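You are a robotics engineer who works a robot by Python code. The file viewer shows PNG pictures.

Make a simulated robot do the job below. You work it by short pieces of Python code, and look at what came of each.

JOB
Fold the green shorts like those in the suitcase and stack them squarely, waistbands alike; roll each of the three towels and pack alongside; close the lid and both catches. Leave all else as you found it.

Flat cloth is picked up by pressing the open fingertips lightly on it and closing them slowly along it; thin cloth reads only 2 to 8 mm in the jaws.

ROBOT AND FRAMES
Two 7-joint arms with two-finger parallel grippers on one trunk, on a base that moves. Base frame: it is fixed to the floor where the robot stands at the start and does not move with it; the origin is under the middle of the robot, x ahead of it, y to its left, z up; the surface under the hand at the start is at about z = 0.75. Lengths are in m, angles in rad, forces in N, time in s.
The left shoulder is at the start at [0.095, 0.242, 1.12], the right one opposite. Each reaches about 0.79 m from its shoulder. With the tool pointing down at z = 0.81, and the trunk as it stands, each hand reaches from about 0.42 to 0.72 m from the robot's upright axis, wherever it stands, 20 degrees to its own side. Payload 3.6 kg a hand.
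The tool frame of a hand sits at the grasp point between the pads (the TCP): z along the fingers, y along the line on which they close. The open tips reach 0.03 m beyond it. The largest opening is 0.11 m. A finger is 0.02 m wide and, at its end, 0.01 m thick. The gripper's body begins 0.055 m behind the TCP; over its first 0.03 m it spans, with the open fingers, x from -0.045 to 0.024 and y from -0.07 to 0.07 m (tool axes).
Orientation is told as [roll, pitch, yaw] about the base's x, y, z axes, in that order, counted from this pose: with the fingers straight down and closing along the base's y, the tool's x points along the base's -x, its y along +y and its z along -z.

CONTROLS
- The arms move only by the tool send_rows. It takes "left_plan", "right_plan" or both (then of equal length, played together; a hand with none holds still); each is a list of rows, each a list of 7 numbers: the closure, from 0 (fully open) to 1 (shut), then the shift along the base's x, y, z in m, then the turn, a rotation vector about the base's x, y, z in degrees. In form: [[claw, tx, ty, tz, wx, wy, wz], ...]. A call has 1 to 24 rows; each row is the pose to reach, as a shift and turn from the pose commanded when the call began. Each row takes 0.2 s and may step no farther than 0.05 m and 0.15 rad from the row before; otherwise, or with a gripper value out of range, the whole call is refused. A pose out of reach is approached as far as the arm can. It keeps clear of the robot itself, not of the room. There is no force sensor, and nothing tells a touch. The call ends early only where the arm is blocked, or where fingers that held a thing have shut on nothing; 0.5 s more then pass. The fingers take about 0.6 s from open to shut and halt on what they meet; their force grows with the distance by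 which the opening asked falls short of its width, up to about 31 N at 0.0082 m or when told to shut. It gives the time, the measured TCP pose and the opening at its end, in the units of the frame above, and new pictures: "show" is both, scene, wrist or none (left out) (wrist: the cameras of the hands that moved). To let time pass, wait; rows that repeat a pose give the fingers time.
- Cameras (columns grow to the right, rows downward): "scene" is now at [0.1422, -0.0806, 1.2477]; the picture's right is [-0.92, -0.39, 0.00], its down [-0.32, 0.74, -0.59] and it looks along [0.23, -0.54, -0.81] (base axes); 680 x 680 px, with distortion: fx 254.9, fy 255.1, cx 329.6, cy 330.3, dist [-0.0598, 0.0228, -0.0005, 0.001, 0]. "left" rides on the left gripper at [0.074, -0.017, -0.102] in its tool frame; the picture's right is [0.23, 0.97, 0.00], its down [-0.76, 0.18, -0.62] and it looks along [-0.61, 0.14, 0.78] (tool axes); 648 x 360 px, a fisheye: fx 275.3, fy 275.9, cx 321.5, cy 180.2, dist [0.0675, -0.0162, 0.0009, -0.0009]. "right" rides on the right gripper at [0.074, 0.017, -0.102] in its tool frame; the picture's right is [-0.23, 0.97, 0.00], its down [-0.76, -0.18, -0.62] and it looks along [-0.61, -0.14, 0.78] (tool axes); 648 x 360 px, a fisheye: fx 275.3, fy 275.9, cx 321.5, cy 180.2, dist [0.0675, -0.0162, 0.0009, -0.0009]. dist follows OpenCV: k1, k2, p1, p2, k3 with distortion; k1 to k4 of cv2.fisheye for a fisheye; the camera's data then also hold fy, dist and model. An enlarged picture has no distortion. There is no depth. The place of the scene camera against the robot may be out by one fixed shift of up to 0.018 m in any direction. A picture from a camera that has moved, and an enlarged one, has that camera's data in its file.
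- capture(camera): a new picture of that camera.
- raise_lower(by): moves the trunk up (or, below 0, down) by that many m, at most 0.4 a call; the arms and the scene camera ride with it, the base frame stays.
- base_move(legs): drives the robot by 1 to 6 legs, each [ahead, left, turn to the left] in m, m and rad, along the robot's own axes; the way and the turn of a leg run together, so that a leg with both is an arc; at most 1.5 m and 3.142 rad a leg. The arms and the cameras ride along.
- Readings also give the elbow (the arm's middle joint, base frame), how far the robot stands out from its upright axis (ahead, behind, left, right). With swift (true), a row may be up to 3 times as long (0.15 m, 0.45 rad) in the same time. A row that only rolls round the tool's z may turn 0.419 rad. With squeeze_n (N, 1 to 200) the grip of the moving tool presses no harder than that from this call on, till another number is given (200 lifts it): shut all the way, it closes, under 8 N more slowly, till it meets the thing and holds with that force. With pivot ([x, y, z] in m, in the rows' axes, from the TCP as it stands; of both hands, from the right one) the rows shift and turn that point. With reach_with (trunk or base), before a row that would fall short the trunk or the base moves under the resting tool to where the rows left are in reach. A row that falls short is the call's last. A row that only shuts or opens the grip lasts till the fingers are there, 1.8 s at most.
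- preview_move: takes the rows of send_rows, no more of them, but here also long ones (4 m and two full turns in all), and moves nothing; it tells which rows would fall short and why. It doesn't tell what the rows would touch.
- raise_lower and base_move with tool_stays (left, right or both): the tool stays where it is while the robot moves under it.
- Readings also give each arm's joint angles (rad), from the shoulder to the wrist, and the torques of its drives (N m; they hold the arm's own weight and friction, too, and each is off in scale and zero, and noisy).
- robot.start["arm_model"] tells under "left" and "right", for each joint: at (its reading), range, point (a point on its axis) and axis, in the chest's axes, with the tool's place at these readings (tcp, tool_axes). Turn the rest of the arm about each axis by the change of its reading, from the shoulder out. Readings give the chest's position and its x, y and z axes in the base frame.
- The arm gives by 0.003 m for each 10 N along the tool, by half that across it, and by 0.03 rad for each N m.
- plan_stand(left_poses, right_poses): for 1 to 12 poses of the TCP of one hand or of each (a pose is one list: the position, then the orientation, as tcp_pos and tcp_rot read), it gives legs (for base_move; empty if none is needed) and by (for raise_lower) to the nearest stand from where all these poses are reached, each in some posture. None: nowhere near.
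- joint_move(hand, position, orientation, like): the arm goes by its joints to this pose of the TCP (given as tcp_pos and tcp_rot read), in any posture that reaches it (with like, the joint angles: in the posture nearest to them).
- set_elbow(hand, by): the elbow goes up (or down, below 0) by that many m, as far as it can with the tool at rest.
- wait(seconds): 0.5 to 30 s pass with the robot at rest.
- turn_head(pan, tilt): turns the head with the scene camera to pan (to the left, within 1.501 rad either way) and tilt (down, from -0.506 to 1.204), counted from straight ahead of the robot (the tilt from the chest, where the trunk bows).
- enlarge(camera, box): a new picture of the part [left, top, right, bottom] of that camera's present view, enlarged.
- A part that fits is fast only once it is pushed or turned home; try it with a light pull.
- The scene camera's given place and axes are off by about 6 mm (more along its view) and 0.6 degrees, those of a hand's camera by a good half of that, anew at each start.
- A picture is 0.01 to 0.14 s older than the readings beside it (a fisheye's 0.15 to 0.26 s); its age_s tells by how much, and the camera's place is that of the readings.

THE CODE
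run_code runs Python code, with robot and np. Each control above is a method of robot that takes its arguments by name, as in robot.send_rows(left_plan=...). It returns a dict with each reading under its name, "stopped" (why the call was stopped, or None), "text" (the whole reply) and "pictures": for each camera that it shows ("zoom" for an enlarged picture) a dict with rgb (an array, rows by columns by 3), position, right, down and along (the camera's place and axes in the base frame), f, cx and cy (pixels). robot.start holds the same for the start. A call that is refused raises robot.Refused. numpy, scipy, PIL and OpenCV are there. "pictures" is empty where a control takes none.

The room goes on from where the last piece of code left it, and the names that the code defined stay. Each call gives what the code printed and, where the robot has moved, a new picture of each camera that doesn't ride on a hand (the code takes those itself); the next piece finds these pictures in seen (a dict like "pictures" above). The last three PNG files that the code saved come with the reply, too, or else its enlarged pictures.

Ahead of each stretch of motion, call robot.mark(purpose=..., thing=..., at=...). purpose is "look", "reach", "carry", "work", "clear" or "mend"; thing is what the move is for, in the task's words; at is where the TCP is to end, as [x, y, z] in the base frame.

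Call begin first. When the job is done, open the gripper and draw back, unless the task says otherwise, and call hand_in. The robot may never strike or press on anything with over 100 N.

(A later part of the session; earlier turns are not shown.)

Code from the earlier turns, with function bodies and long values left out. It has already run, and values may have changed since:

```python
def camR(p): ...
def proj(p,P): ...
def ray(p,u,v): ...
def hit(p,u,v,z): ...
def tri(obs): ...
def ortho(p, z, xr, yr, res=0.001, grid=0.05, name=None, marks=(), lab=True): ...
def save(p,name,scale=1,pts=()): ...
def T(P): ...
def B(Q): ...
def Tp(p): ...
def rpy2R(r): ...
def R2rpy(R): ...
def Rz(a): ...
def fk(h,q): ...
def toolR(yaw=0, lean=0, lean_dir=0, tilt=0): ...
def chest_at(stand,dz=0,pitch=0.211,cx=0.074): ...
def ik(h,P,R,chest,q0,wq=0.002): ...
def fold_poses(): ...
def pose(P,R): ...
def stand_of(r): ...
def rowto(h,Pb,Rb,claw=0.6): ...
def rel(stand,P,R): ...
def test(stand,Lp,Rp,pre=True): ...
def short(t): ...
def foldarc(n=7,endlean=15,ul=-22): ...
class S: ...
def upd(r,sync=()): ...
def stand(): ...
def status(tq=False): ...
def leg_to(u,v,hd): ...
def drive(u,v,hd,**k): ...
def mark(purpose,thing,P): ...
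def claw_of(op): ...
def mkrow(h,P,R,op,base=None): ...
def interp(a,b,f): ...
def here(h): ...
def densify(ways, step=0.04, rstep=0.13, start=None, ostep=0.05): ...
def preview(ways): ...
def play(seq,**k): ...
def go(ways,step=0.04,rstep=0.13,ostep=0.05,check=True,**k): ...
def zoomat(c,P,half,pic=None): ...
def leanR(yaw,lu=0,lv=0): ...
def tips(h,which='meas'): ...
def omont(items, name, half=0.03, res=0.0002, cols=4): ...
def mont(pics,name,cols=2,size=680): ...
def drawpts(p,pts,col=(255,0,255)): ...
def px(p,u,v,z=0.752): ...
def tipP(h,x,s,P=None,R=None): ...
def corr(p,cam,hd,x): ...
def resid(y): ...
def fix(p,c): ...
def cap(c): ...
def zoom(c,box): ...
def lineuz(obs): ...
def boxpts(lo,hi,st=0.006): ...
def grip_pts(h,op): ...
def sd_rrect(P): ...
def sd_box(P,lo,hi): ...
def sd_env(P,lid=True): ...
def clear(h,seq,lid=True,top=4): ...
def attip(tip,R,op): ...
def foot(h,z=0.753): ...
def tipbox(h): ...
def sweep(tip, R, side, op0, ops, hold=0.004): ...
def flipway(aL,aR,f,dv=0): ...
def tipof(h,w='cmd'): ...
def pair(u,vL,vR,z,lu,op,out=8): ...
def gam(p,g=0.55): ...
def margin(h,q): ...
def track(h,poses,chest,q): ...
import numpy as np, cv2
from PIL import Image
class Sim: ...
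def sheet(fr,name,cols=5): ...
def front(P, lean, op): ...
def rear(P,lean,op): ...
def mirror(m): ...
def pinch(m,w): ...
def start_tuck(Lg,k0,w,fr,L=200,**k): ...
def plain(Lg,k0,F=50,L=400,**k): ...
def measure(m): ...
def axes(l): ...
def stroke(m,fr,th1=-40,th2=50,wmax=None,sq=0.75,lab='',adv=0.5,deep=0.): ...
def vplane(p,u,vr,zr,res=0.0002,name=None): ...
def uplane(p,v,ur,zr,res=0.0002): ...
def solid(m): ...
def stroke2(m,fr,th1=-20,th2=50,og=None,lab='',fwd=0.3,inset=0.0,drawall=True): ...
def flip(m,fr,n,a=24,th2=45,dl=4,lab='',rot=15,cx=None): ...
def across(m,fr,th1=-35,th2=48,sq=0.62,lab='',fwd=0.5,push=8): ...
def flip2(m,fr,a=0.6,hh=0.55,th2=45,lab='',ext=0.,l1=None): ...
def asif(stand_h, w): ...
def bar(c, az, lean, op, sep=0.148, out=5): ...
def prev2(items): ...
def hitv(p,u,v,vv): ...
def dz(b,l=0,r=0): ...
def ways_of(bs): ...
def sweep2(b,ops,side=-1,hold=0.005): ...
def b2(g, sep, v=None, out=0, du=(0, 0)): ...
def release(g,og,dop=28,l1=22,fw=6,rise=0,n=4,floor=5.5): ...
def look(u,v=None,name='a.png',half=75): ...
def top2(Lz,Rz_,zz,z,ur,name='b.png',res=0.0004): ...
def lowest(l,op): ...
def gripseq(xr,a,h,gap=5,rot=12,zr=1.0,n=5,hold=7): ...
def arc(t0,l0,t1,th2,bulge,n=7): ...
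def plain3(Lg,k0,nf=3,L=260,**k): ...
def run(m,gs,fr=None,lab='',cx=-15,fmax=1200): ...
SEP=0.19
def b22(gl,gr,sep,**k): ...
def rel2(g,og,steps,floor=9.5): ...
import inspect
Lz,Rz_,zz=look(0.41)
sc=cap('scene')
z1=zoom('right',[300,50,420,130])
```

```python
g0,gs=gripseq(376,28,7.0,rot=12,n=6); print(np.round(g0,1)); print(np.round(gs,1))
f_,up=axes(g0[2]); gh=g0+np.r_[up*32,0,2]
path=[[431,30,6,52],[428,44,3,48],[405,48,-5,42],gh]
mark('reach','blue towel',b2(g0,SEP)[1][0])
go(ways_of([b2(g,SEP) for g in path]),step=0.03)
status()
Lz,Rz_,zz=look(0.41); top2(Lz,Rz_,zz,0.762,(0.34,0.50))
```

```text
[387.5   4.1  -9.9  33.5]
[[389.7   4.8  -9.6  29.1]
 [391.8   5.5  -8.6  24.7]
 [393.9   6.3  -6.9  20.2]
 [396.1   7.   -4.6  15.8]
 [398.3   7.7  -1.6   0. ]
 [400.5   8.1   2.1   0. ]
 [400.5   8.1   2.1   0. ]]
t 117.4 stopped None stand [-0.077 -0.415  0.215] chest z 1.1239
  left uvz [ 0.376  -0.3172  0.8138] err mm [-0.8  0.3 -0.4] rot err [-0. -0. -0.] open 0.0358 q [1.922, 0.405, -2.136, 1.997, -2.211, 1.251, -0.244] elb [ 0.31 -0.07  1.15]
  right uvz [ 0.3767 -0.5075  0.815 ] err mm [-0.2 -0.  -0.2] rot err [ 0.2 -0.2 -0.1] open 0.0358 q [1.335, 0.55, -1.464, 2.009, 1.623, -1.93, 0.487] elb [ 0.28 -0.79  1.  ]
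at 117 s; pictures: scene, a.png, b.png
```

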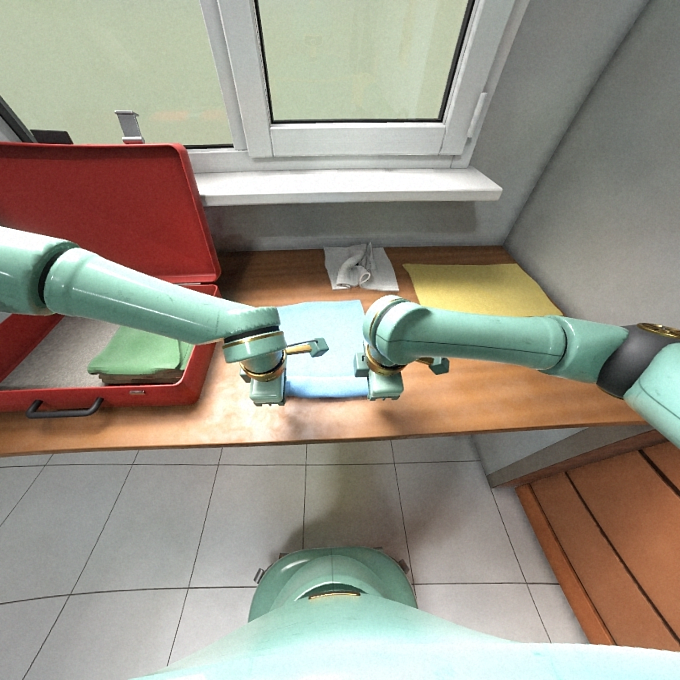

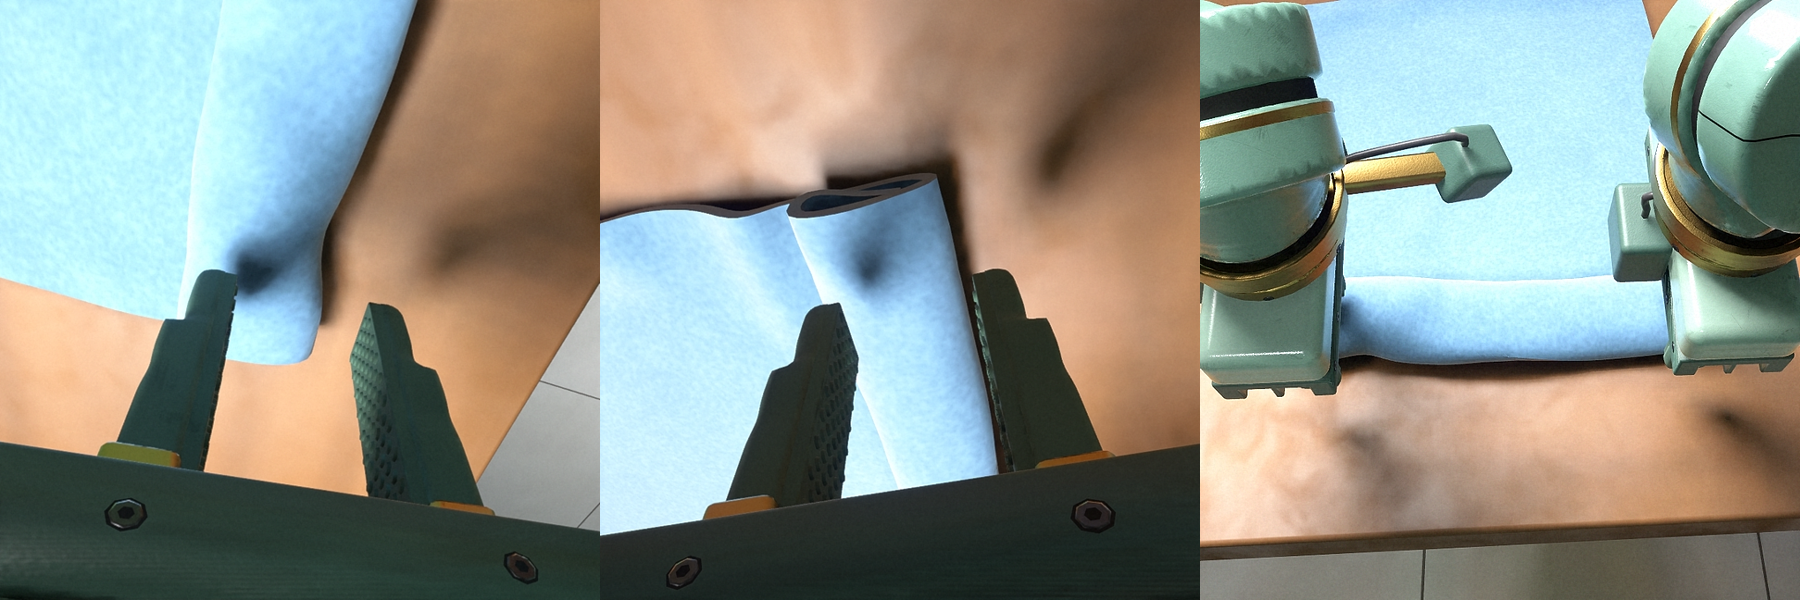

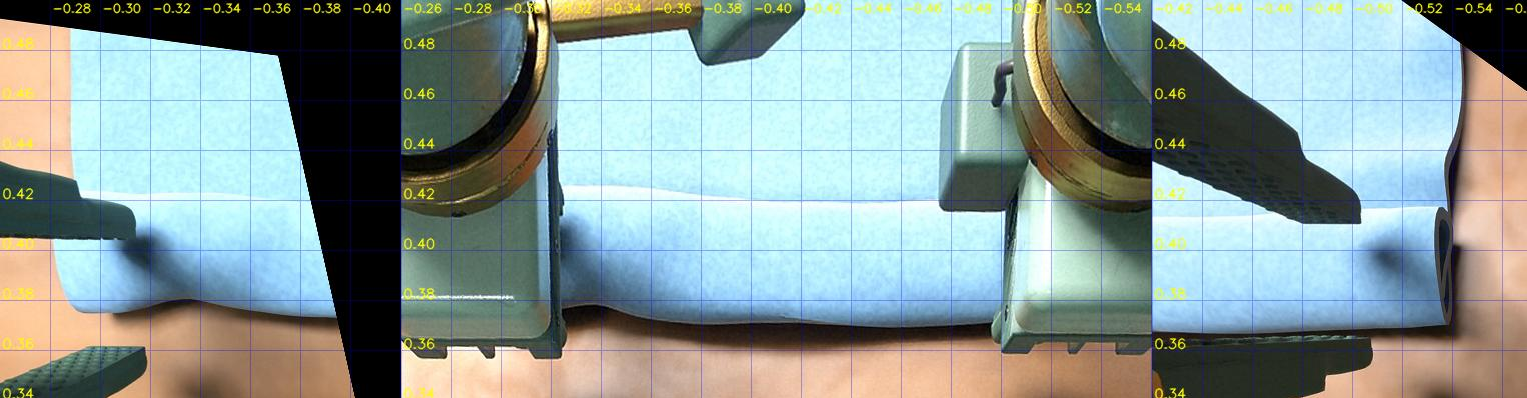

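```python
z1=zoom('right',[250,55,370,135])
def vsec(p,v,ur,zr,res=0.00015,name='a.png',g=0.6):
    us=np.arange(ur[0],ur[1],res); zs=np.arange(zr[1],zr[0],-res)
    U,Z=np.meshgrid(us,zs); P=np.stack([U,np.full_like(U,v),Z],-1).reshape(-1,3)
    px=np.array(proj(p,P)).reshape(len(zs),len(us),2).astype(np.float32)
    im=cv2.remap(p['rgb'],px[...,0],px[...,1],cv2.INTER_LINEAR); im=(255*(im/255.)**g).astype(np.uint8).copy()
    for u in np.arange(np.ceil(ur[0]*100)/100,ur[1],0.01):
        x=int((u-ur[0])/res); cv2.line(im,(x,0),(x,im.shape[0]),(255,255,0),1); cv2.putText(im,'%.2f'%u,(x+2,12),0,0.4,(255,255,0),1)
    for z in np.arange(np.ceil(zr[0]*100)/100,zr[1],0.01):
        y=int((zr[1]-z)/res); cv2.line(im,(0,y),(im.shape[1],y),(255,255,0),1); cv2.putText(im,'%.2f'%z,(2,y-2),0,0.4,(255,255,0),1)
    Image.fromarray(im).save(name)
vsec(z1,-0.537,(0.35,0.47),(0.735,0.80))
Image.fromarray(z1['rgb']).save('b.png')
print(T(z1['position']))
```

```text
[ 0.5305 -0.4178  0.9121]
at 117 s; pictures: a.png, b.png
```

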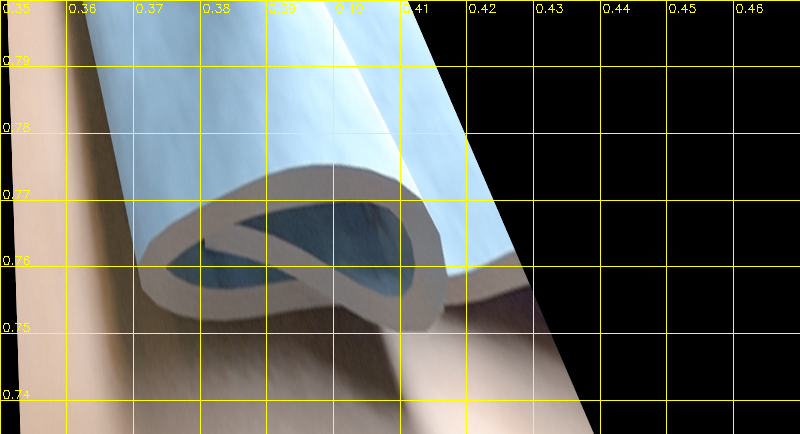

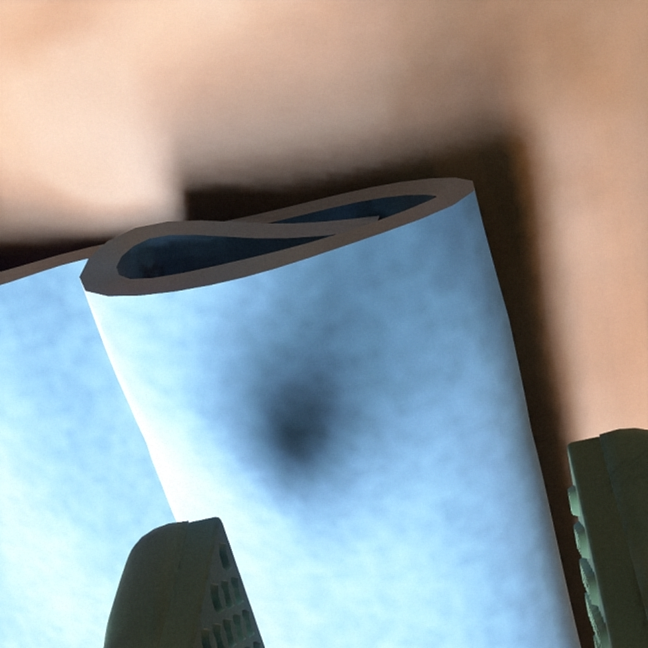

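```python
g0l,gsl=gripseq(375,27,7.5,rot=12,n=6); g0r,gsr=gripseq(371,28,7.5,rot=12,n=6)
mark('reach','blue towel',b2(g0r,SEP)[1][0])
go(ways_of([b22(g0l,g0r,SEP)]),step=0.02)
status()
mark('work','blue towel',b2([362,30,12,0],SEP)[1][0])
play(ways_of([b22(a,b,SEP) for a,b in zip(gsl,gsr)]))
status()
def sec(v=-0.537,ur=(0.33,0.47),name='b.png'):
    z1=zoomat('right',[0.5*(ur[0]+ur[1]),v,0.768],75); vsec(z1,v,ur,(0.74,0.81),name=name); return z1
Lz,Rz_,zz=look(0.40); sec()
```

```text
t 118.3 stopped None stand [-0.078 -0.415  0.215] chest z 1.1246
  left uvz [ 0.3799 -0.3179  0.7856] err mm [-0.5 -0.4  2.7] rot err [ 0.1 -0.3  0.1] open 0.0329 q [1.855, 0.384, -2.162, 1.948, -2.286, 1.218, -0.208] elb [ 0.32 -0.07  1.13]
  right uvz [ 0.3764 -0.5079  0.7855] err mm [-0.6 -0.4  1.6] rot err [ 0.1 -0.3 -0. ] open 0.0329 q [1.265, 0.543, -1.477, 1.97, 1.508, -1.873, 0.438] elb [ 0.27 -0.79  0.98]
t 120.0 stopped None stand [-0.078 -0.415  0.215] chest z 1.1253
  left uvz [ 0.3981 -0.3181  0.7902] err mm [-1.1 -0.6  2.6] rot err [-0.2  0.  -0.1] open 0.007 q [1.845, 0.363, -2.115, 1.728, -1.906, 1.23, -0.576] elb [ 0.32 -0.08  1.12]
  right uvz [ 0.3949 -0.5076  0.7894] err mm [-1.4 -0.1  0.8] rot err [ 0.2  0.  -0. ] open 0.0068 q [1.321, 0.485, -1.44, 1.749, 1.791, -1.894, 0.279] elb [ 0.28 -0.77  1.  ]
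at 120 s; pictures: scene, a.png, b.png
```

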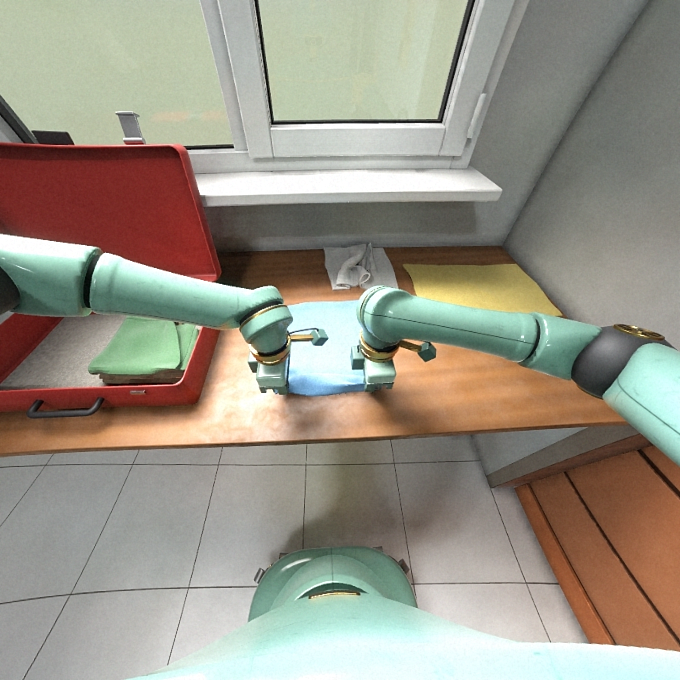

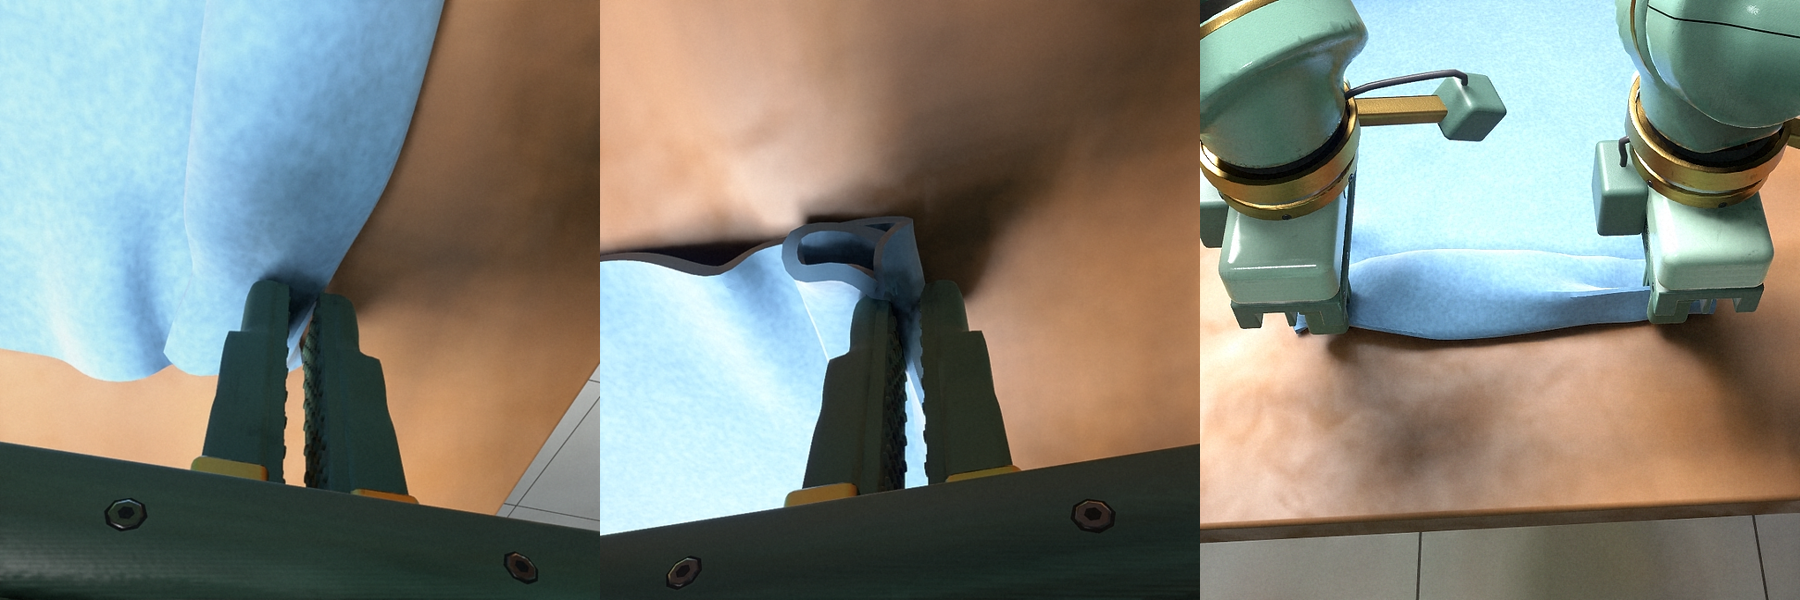

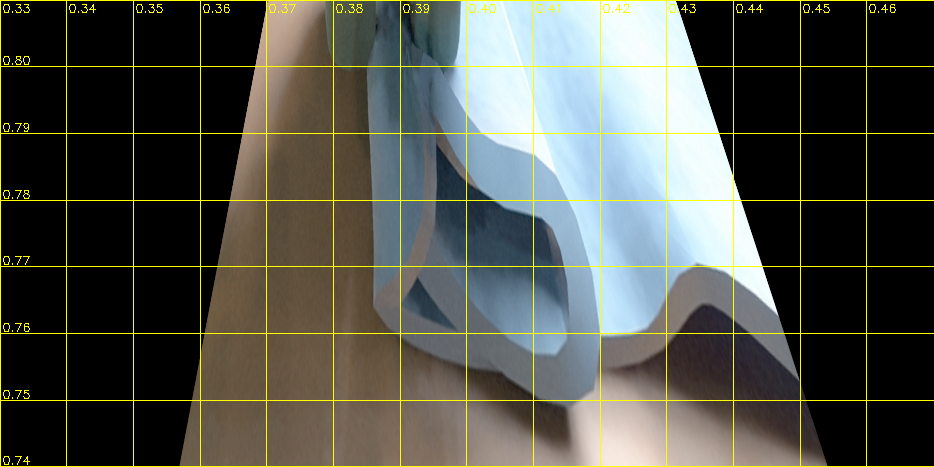

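```python
path=[(386,14,4,0),(369,22,8,0),(358,29,12,0),(359,35,18,0),(369,37,26,0),(381,33,34,0),(393,27,41,0),(402,21,45,0)]
mark('work','blue towel',b2(path[-1],SEP)[1][0])
W_=ways_of([b2(g,SEP) for g in path]); print(preview(W_))
play(W_); status()
Lz,Rz_,zz=look(0.40); sec(ur=(0.34,0.48))
```

```text
every row is in reach
t 122.1 stopped None stand [-0.078 -0.415  0.215] chest z 1.1253
  left uvz [ 0.4226 -0.3183  0.7919] err mm [-0.6 -0.8  0.7] rot err [ 0.1 -0.1  0.1] open 0.0025 q [1.623, -0.037, -2.264, 0.604, -1.436, 2.182, -1.843] elb [ 0.32 -0.2   1.05]
  right uvz [ 0.4222 -0.5076  0.7927] err mm [-1.  -0.1  0.5] rot err [ 0.3  0.1 -0.2] open 0.0065 q [1.445, 0.061, -1.609, 0.637, 2.833, -2.478, 0.023] elb [ 0.32 -0.64  1.02]
at 122 s; pictures: scene, a.png, b.png
```

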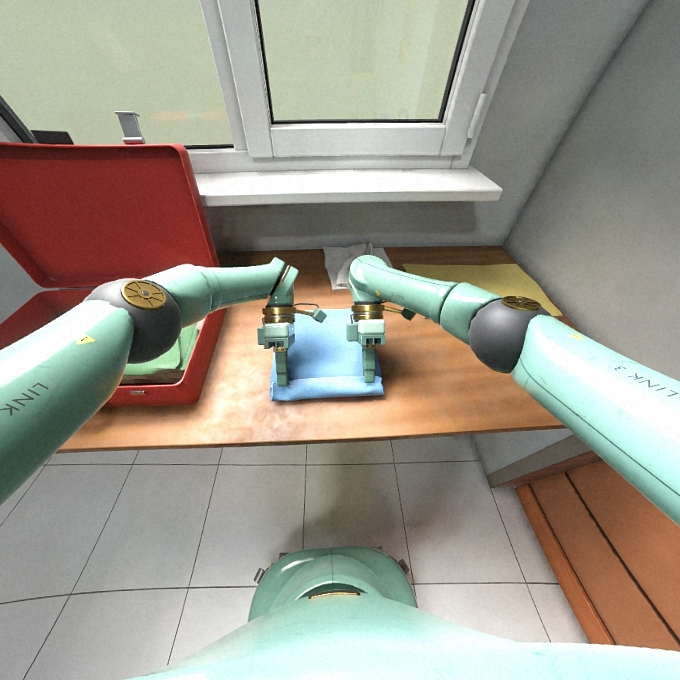

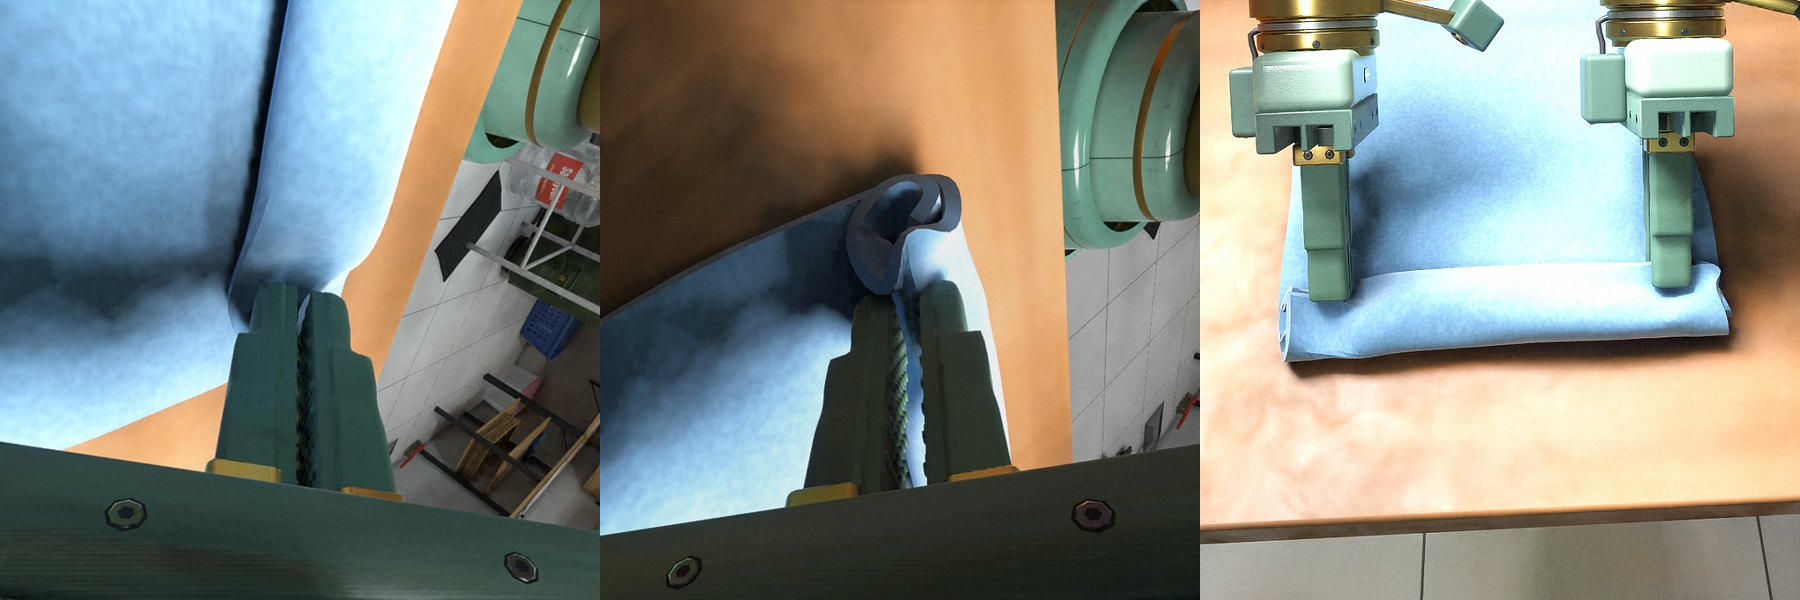

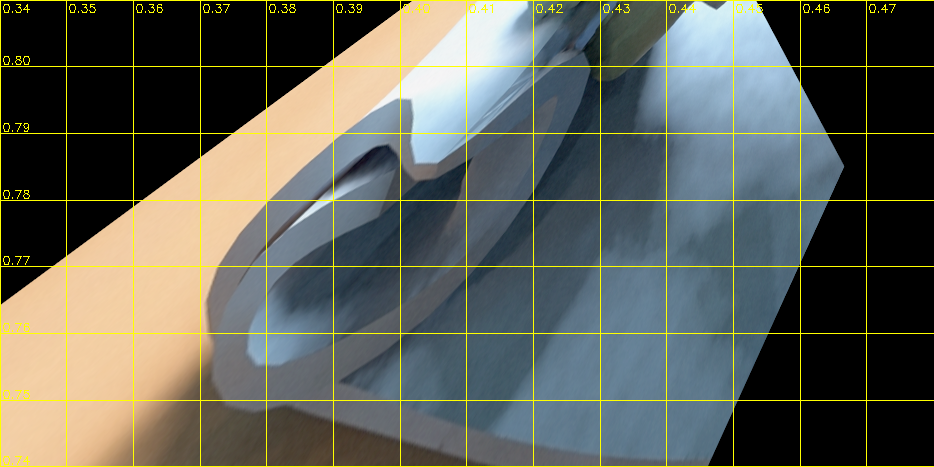

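```python
rs=rel2([402,21,45,0],6,[(2,0,37,0),(4,0,29,14),(6,-1,21,22),(8,-2,13,36),(9,-4,6,50)])
print(np.round(rs,1))
g0,gs=gripseq(374,30,10.0,rot=12,n=6); f_,up=axes(g0[2]); gh=g0+np.r_[up*34,0,2]
path=list(rs)+[rs[-1]+[2,15,0,0],[428,48,2,48],[405,52,-6,42],gh]
mark('work','blue towel',b2(gh,SEP)[1][0])
W_=ways_of([b2(g,SEP) for g in path]); print(preview(W_))
play(W_); status()
Lz,Rz_,zz=look(0.40); sec(ur=(0.34,0.48)); top2(Lz,Rz_,zz,0.762,(0.34,0.50),name='c.png')
```

```text
[[401.9  23.1  37.    0. ]
 [410.   19.7  29.   14. ]
 [416.1  18.2  21.   22. ]
 [425.4  17.1  13.   36. ]
 [433.7  16.5   6.   50. ]]
every row is in reach
t 124.3 stopped None stand [-0.077 -0.415  0.215] chest z 1.1243
  left uvz [ 0.3715 -0.3173  0.8165] err mm [-0.5  0.2 -0.7] rot err [ 0.  -0.2  0.1] open 0.038 q [1.96, 0.386, -2.183, 2.053, -2.285, 1.229, -0.129] elb [ 0.32 -0.07  1.16]
  right uvz [ 0.3717 -0.5078  0.8178] err mm [-0.2 -0.3 -0.4] rot err [ 0.2 -0.3 -0.3] open 0.0383 q [1.398, 0.564, -1.553, 2.066, 1.56, -1.873, 0.541] elb [ 0.28 -0.79  1.02]
at 125 s; pictures: scene, a.png, b.png, c.png
```

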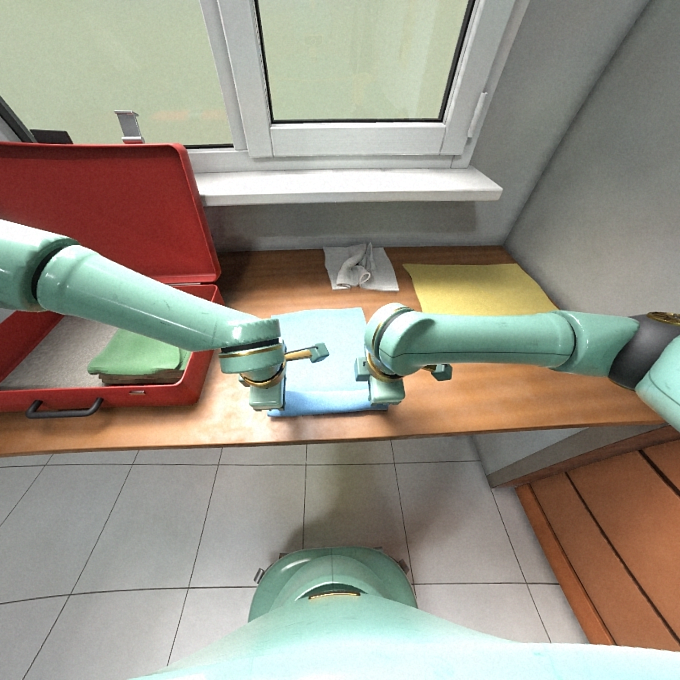

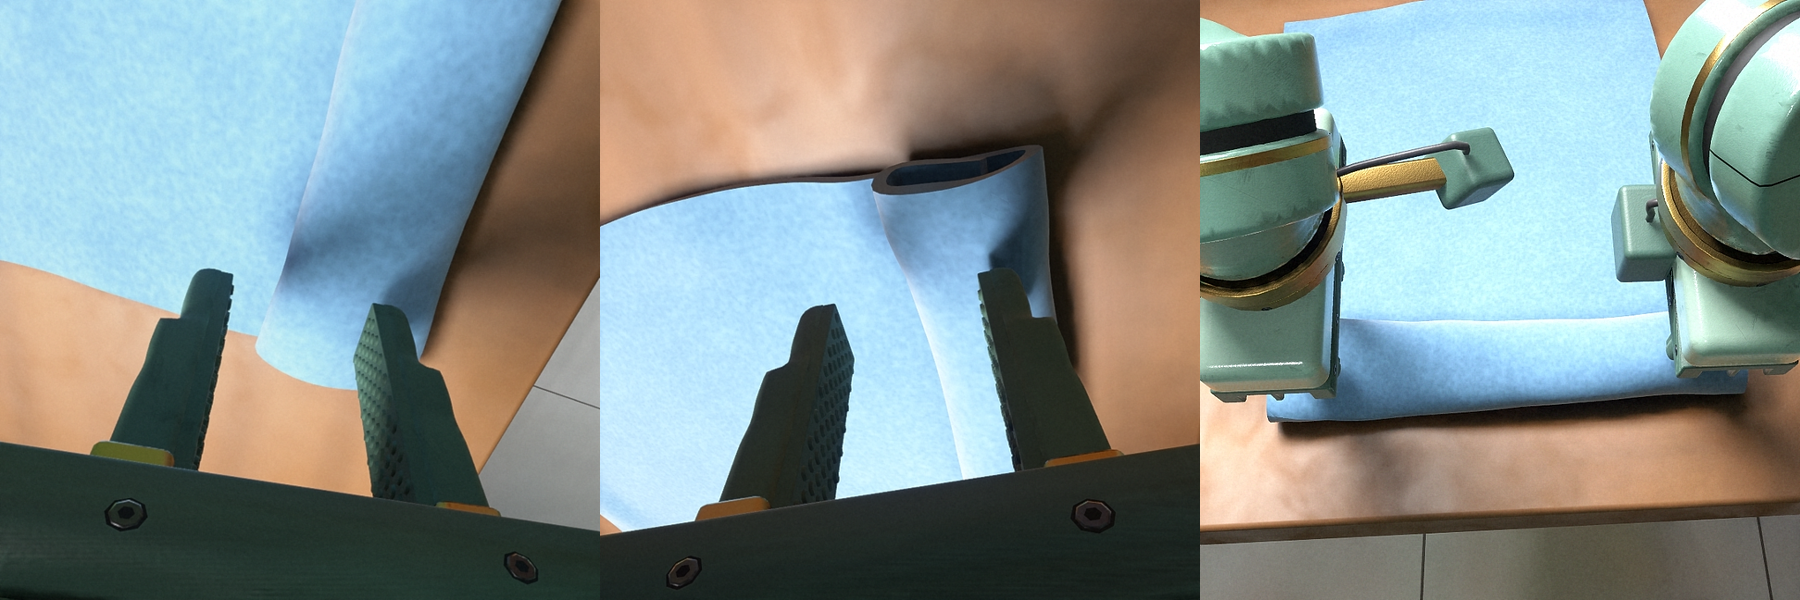

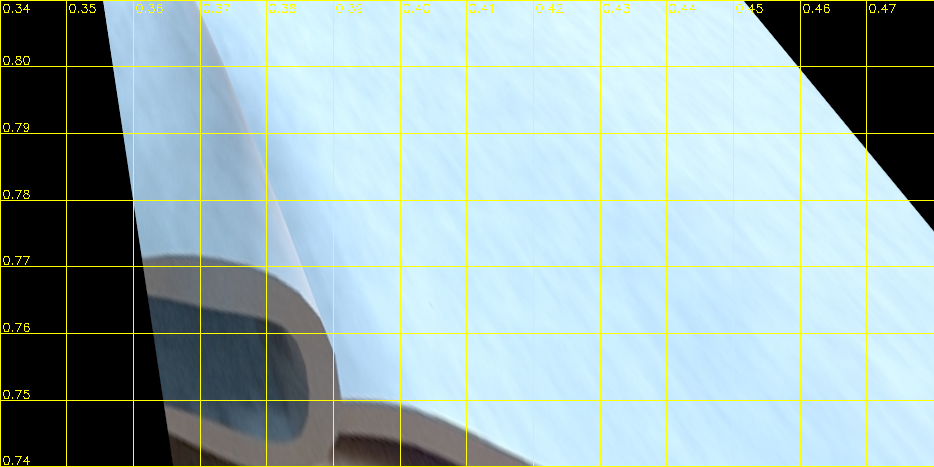

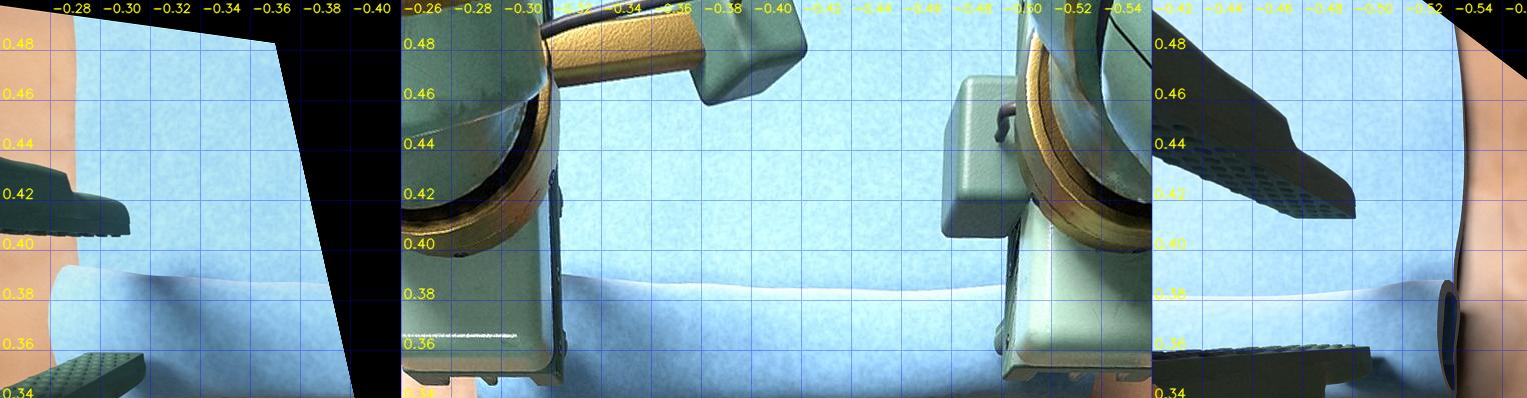

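```python
z1=zoomat('right',[0.362,-0.537,0.765],60); vsec(z1,-0.542,(0.31,0.43),(0.735,0.795),name='b.png')
Image.fromarray(z1['rgb']).save('a.png')
top2(Lz,Rz_,zz,0.762,(0.30,0.44),name='c.png')
for h in('left','right'):
    m_=robot.start['arm_model'][h]
    print(h,[np.round(j['range'],2).tolist() for j in (m_['joints'] if 'joints' in m_ else m_)] )
import dis,io
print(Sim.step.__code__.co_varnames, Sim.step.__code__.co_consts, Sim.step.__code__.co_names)
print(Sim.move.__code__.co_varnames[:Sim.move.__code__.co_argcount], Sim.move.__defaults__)
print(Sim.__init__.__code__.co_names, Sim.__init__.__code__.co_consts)
```

```text
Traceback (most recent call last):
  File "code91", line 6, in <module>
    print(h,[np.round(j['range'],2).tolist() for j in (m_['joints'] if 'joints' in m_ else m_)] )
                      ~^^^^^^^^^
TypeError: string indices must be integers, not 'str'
at 125 s; pictures: b.png, a.png, c.png
```

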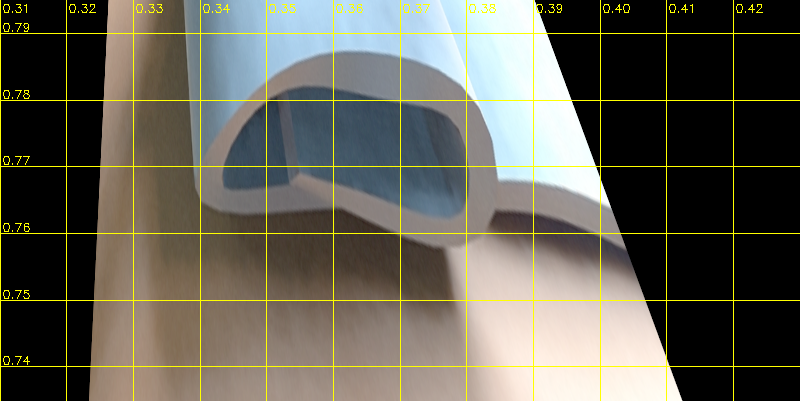

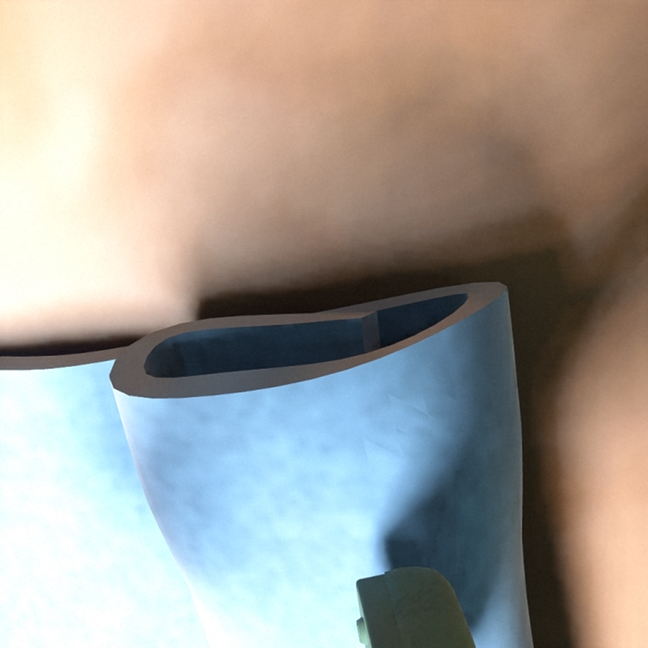

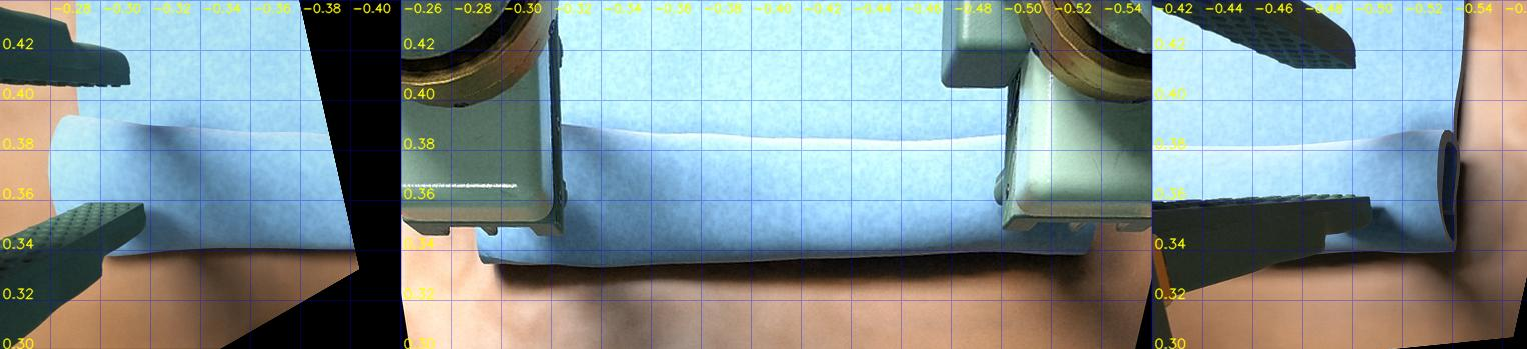

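```python
m_=robot.start['arm_model']
print({k:type(v) for k,v in m_.items()}); print({k:(v if k in('at','range') else '...') for k,v in m_['left'].items()}); print(m_['right']['range'])
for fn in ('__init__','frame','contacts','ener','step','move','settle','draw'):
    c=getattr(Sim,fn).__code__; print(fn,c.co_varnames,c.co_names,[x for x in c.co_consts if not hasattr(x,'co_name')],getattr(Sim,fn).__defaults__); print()
import time
t=time.time(); m=plain(12,0.0,F=42); print(time.time()-t, m.N)
import shutil,os; print(shutil.which('gcc'),shutil.which('cc'),os.cpu_count())
try:
    import numba; print('numba')
except Exception as e: print(e)
```

```text
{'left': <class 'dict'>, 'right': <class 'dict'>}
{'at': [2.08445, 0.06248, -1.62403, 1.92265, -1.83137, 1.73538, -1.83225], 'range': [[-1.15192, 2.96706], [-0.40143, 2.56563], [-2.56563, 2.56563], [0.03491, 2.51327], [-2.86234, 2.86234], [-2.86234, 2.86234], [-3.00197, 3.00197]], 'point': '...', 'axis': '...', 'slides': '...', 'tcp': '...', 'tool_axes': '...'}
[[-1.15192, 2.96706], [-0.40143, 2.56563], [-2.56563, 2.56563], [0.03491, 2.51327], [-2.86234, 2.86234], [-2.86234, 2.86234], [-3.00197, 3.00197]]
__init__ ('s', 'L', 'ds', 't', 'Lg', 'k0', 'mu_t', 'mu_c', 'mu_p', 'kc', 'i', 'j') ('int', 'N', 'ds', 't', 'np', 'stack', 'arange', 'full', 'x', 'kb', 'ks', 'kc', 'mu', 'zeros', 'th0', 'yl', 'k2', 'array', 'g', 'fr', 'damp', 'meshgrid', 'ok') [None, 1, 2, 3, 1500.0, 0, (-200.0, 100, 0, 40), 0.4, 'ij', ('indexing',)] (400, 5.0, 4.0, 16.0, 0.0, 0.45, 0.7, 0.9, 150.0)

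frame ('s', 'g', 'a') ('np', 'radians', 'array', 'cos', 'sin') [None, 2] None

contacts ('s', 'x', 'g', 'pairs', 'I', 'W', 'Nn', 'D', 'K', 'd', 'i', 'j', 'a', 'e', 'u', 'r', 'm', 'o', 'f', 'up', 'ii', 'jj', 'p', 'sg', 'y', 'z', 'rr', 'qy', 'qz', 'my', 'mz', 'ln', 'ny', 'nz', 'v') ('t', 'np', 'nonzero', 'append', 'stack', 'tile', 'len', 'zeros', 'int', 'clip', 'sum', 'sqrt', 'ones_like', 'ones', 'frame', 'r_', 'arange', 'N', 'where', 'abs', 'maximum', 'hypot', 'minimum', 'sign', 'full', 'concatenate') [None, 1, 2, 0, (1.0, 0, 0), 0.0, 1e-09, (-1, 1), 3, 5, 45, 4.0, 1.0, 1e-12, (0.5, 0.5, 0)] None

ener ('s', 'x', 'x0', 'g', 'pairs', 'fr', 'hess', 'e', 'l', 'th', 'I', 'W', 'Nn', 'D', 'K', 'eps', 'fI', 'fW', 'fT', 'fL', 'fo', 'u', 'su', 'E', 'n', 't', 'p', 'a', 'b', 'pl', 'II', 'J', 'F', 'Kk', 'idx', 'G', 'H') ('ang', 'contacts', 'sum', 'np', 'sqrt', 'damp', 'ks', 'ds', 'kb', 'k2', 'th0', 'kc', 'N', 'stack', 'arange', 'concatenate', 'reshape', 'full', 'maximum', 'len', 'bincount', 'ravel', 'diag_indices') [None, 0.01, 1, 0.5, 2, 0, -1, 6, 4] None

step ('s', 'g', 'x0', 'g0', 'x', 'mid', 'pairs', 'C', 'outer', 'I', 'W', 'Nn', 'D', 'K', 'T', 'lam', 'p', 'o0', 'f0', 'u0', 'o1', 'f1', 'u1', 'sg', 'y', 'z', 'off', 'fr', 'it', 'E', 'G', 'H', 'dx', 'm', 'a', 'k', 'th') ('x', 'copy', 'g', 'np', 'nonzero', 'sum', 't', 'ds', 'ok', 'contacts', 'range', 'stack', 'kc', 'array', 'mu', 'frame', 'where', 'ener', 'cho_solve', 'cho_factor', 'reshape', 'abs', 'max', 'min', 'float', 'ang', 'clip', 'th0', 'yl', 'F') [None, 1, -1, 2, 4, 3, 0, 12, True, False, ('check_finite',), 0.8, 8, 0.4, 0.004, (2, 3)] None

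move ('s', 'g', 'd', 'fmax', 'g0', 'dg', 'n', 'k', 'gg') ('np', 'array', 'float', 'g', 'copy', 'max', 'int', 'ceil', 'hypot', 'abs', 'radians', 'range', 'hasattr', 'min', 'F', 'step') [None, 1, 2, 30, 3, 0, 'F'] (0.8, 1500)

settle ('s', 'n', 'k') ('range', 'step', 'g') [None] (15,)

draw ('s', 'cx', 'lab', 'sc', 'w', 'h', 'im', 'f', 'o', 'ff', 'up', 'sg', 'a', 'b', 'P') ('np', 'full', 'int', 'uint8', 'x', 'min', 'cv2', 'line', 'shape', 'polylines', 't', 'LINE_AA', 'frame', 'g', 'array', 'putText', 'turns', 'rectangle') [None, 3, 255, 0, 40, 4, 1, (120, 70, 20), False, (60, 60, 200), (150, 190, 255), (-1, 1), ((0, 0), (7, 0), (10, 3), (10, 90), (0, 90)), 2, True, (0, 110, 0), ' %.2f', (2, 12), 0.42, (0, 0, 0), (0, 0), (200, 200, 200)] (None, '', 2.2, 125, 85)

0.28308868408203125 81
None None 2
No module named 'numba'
at 125 s; pictures: none, as the robot has not moved
```

```python
import copy
def fromshape(pts,Lg,k0,ds=5.0,L=400,**k):
    m=Sim(L=L,ds=ds,Lg=Lg,k0=k0,**k); pts=np.array(pts,float); s=np.r_[0,np.cumsum(np.hypot(*np.diff(pts,axis=0).T))]
    q=np.arange(m.N)*ds; m.x[:,0]=np.interp(q,s,pts[:,0]); m.x[:,1]=np.interp(q,s,pts[:,1])
    if k0>0:
        th=m.ang(m.x)[2]; m.th0=th-np.clip(th,-m.yl,m.yl)
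    m.g=np.array([300.,200,0,40]); m.settle(40); return m
shape0=[(381,10),(395,7),(407,6.2),(413,9),(414,15),(408,21),(398,22),(385,17),(375,11),(373,6),(378,2),(800,2)]
def replay3(m,fr,lab):
    cx=345; xr,xf,H=measure(m); fr.append(m.draw(cx,lab+' %.0fx%.0f'%(xf-xr,H)))
    d=xr-371
    g0,gs=gripseq(371+d,28,7.5,rot=12,n=6); f_,up=axes(g0[2]); m.g=g0+np.r_[up*34,0,0]; m.move(g0+[0,1.5,0,0],d=1.5)
    for g in gs: m.move([g[0],g[1]+1,g[2],max(g[3],7)],fmax=3000)
    og=m.g[3]; fr.append(m.draw(cx,'grip'))
    for g in [(386,14,4,0),(369,22,8,0),(358,29,12,0),(359,35,18,0),(369,37,26,0),(381,33,34,0),(393,27,41,0),(402,21,45,0)]: m.move([g[0]+d,g[1],g[2],og],d=1.2)
    fr.append(m.draw(cx,'land'))
    for g in rs: m.move([g[0]+d,g[1],g[2],max(g[3],og)])
    fr.append(m.draw(cx,'rel'))
    m.move(m.g+[2,30,0,0],d=1.5); m.g=m.g+[0,100,0,0]; m.settle(60); fr.append(m.draw(cx-20,'rest'))
fr=[]; t=time.time()
for Lg,k0 in[(12,0),(16,0),(16,0.06),(20,0.04),(20,0.08)]:
    m=fromshape(shape0,Lg,k0); 
    try: replay3(m,fr,'%d %.2f'%(Lg,k0))
    except Exception as e: print(e)
    print(Lg,k0,time.time()-t,m.yl)
sheet(fr,'a.png',5)
```

```text
12 0 4.936743974685669 0.0
16 0 10.710262775421143 0.0
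16 0.06 16.75322651863098 0.15
20 0.04 24.166088104248047 0.1
20 0.08 30.75255823135376 0.2
at 125 s; pictures: a.png
```

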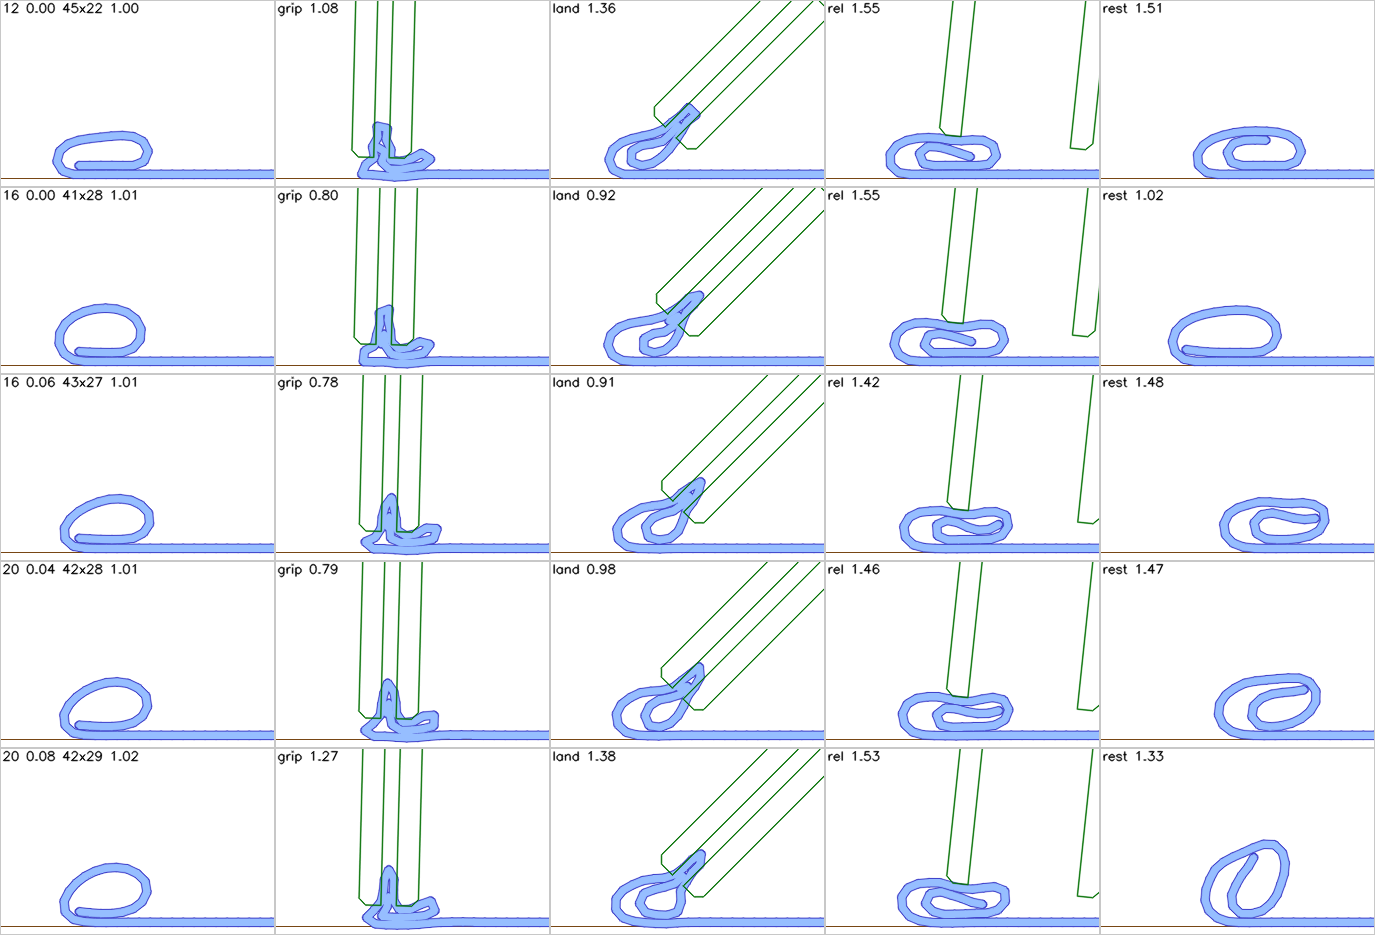

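```python
shape1=[(354,7),(368,6.2),(378,7),(383,14),(381,22),(370,27),(356,26),(344,18),(340,8),(346,2),(800,2)]
def conveyor(m,fr,lab,h0,h1,op=18,travel=130,a0=6,n=4):
    xr,xf,H=measure(m); cx=xr-20; fr.append(m.draw(cx,lab+' %.0fx%.0f'%(xf-xr,H)))
    g=np.array(front([xr+a0,h0],0,op)); m.g=g+[0,25,0,0]; m.move(g,d=1.2)
    for k in np.linspace(0,1,n+1)[1:]:
        m.move(g+[travel*k,(h1-h0)*k,0,0],d=1.2); xr,xf,H=measure(m); fr.append(m.draw(xr-30,'%.0f x%.0f'%(travel*k,xr)))
    m.move(m.g+[2,25,0,0],d=1.5); m.g=m.g+[0,100,0,0]; m.settle(80); xr,xf,H=measure(m); fr.append(m.draw(xr-30,'rest x%.0f end%.0f'%(xr,m.x[-1,0])))
fr=[]; t=time.time()
for Lg,h0,h1,tr in[(14,20,24,120),(14,16,20,120),(16,20,24,120),(16,23,28,120)]:
    m=fromshape(shape1,Lg,0); conveyor(m,fr,'%d %d'%(Lg,h0),h0,h1,travel=tr); print(time.time()-t)
sheet(fr,'a.png',6)
```

```text
3.2318687438964844
6.844344854354858
10.138083934783936
13.159998178482056
at 125 s; pictures: a.png
```

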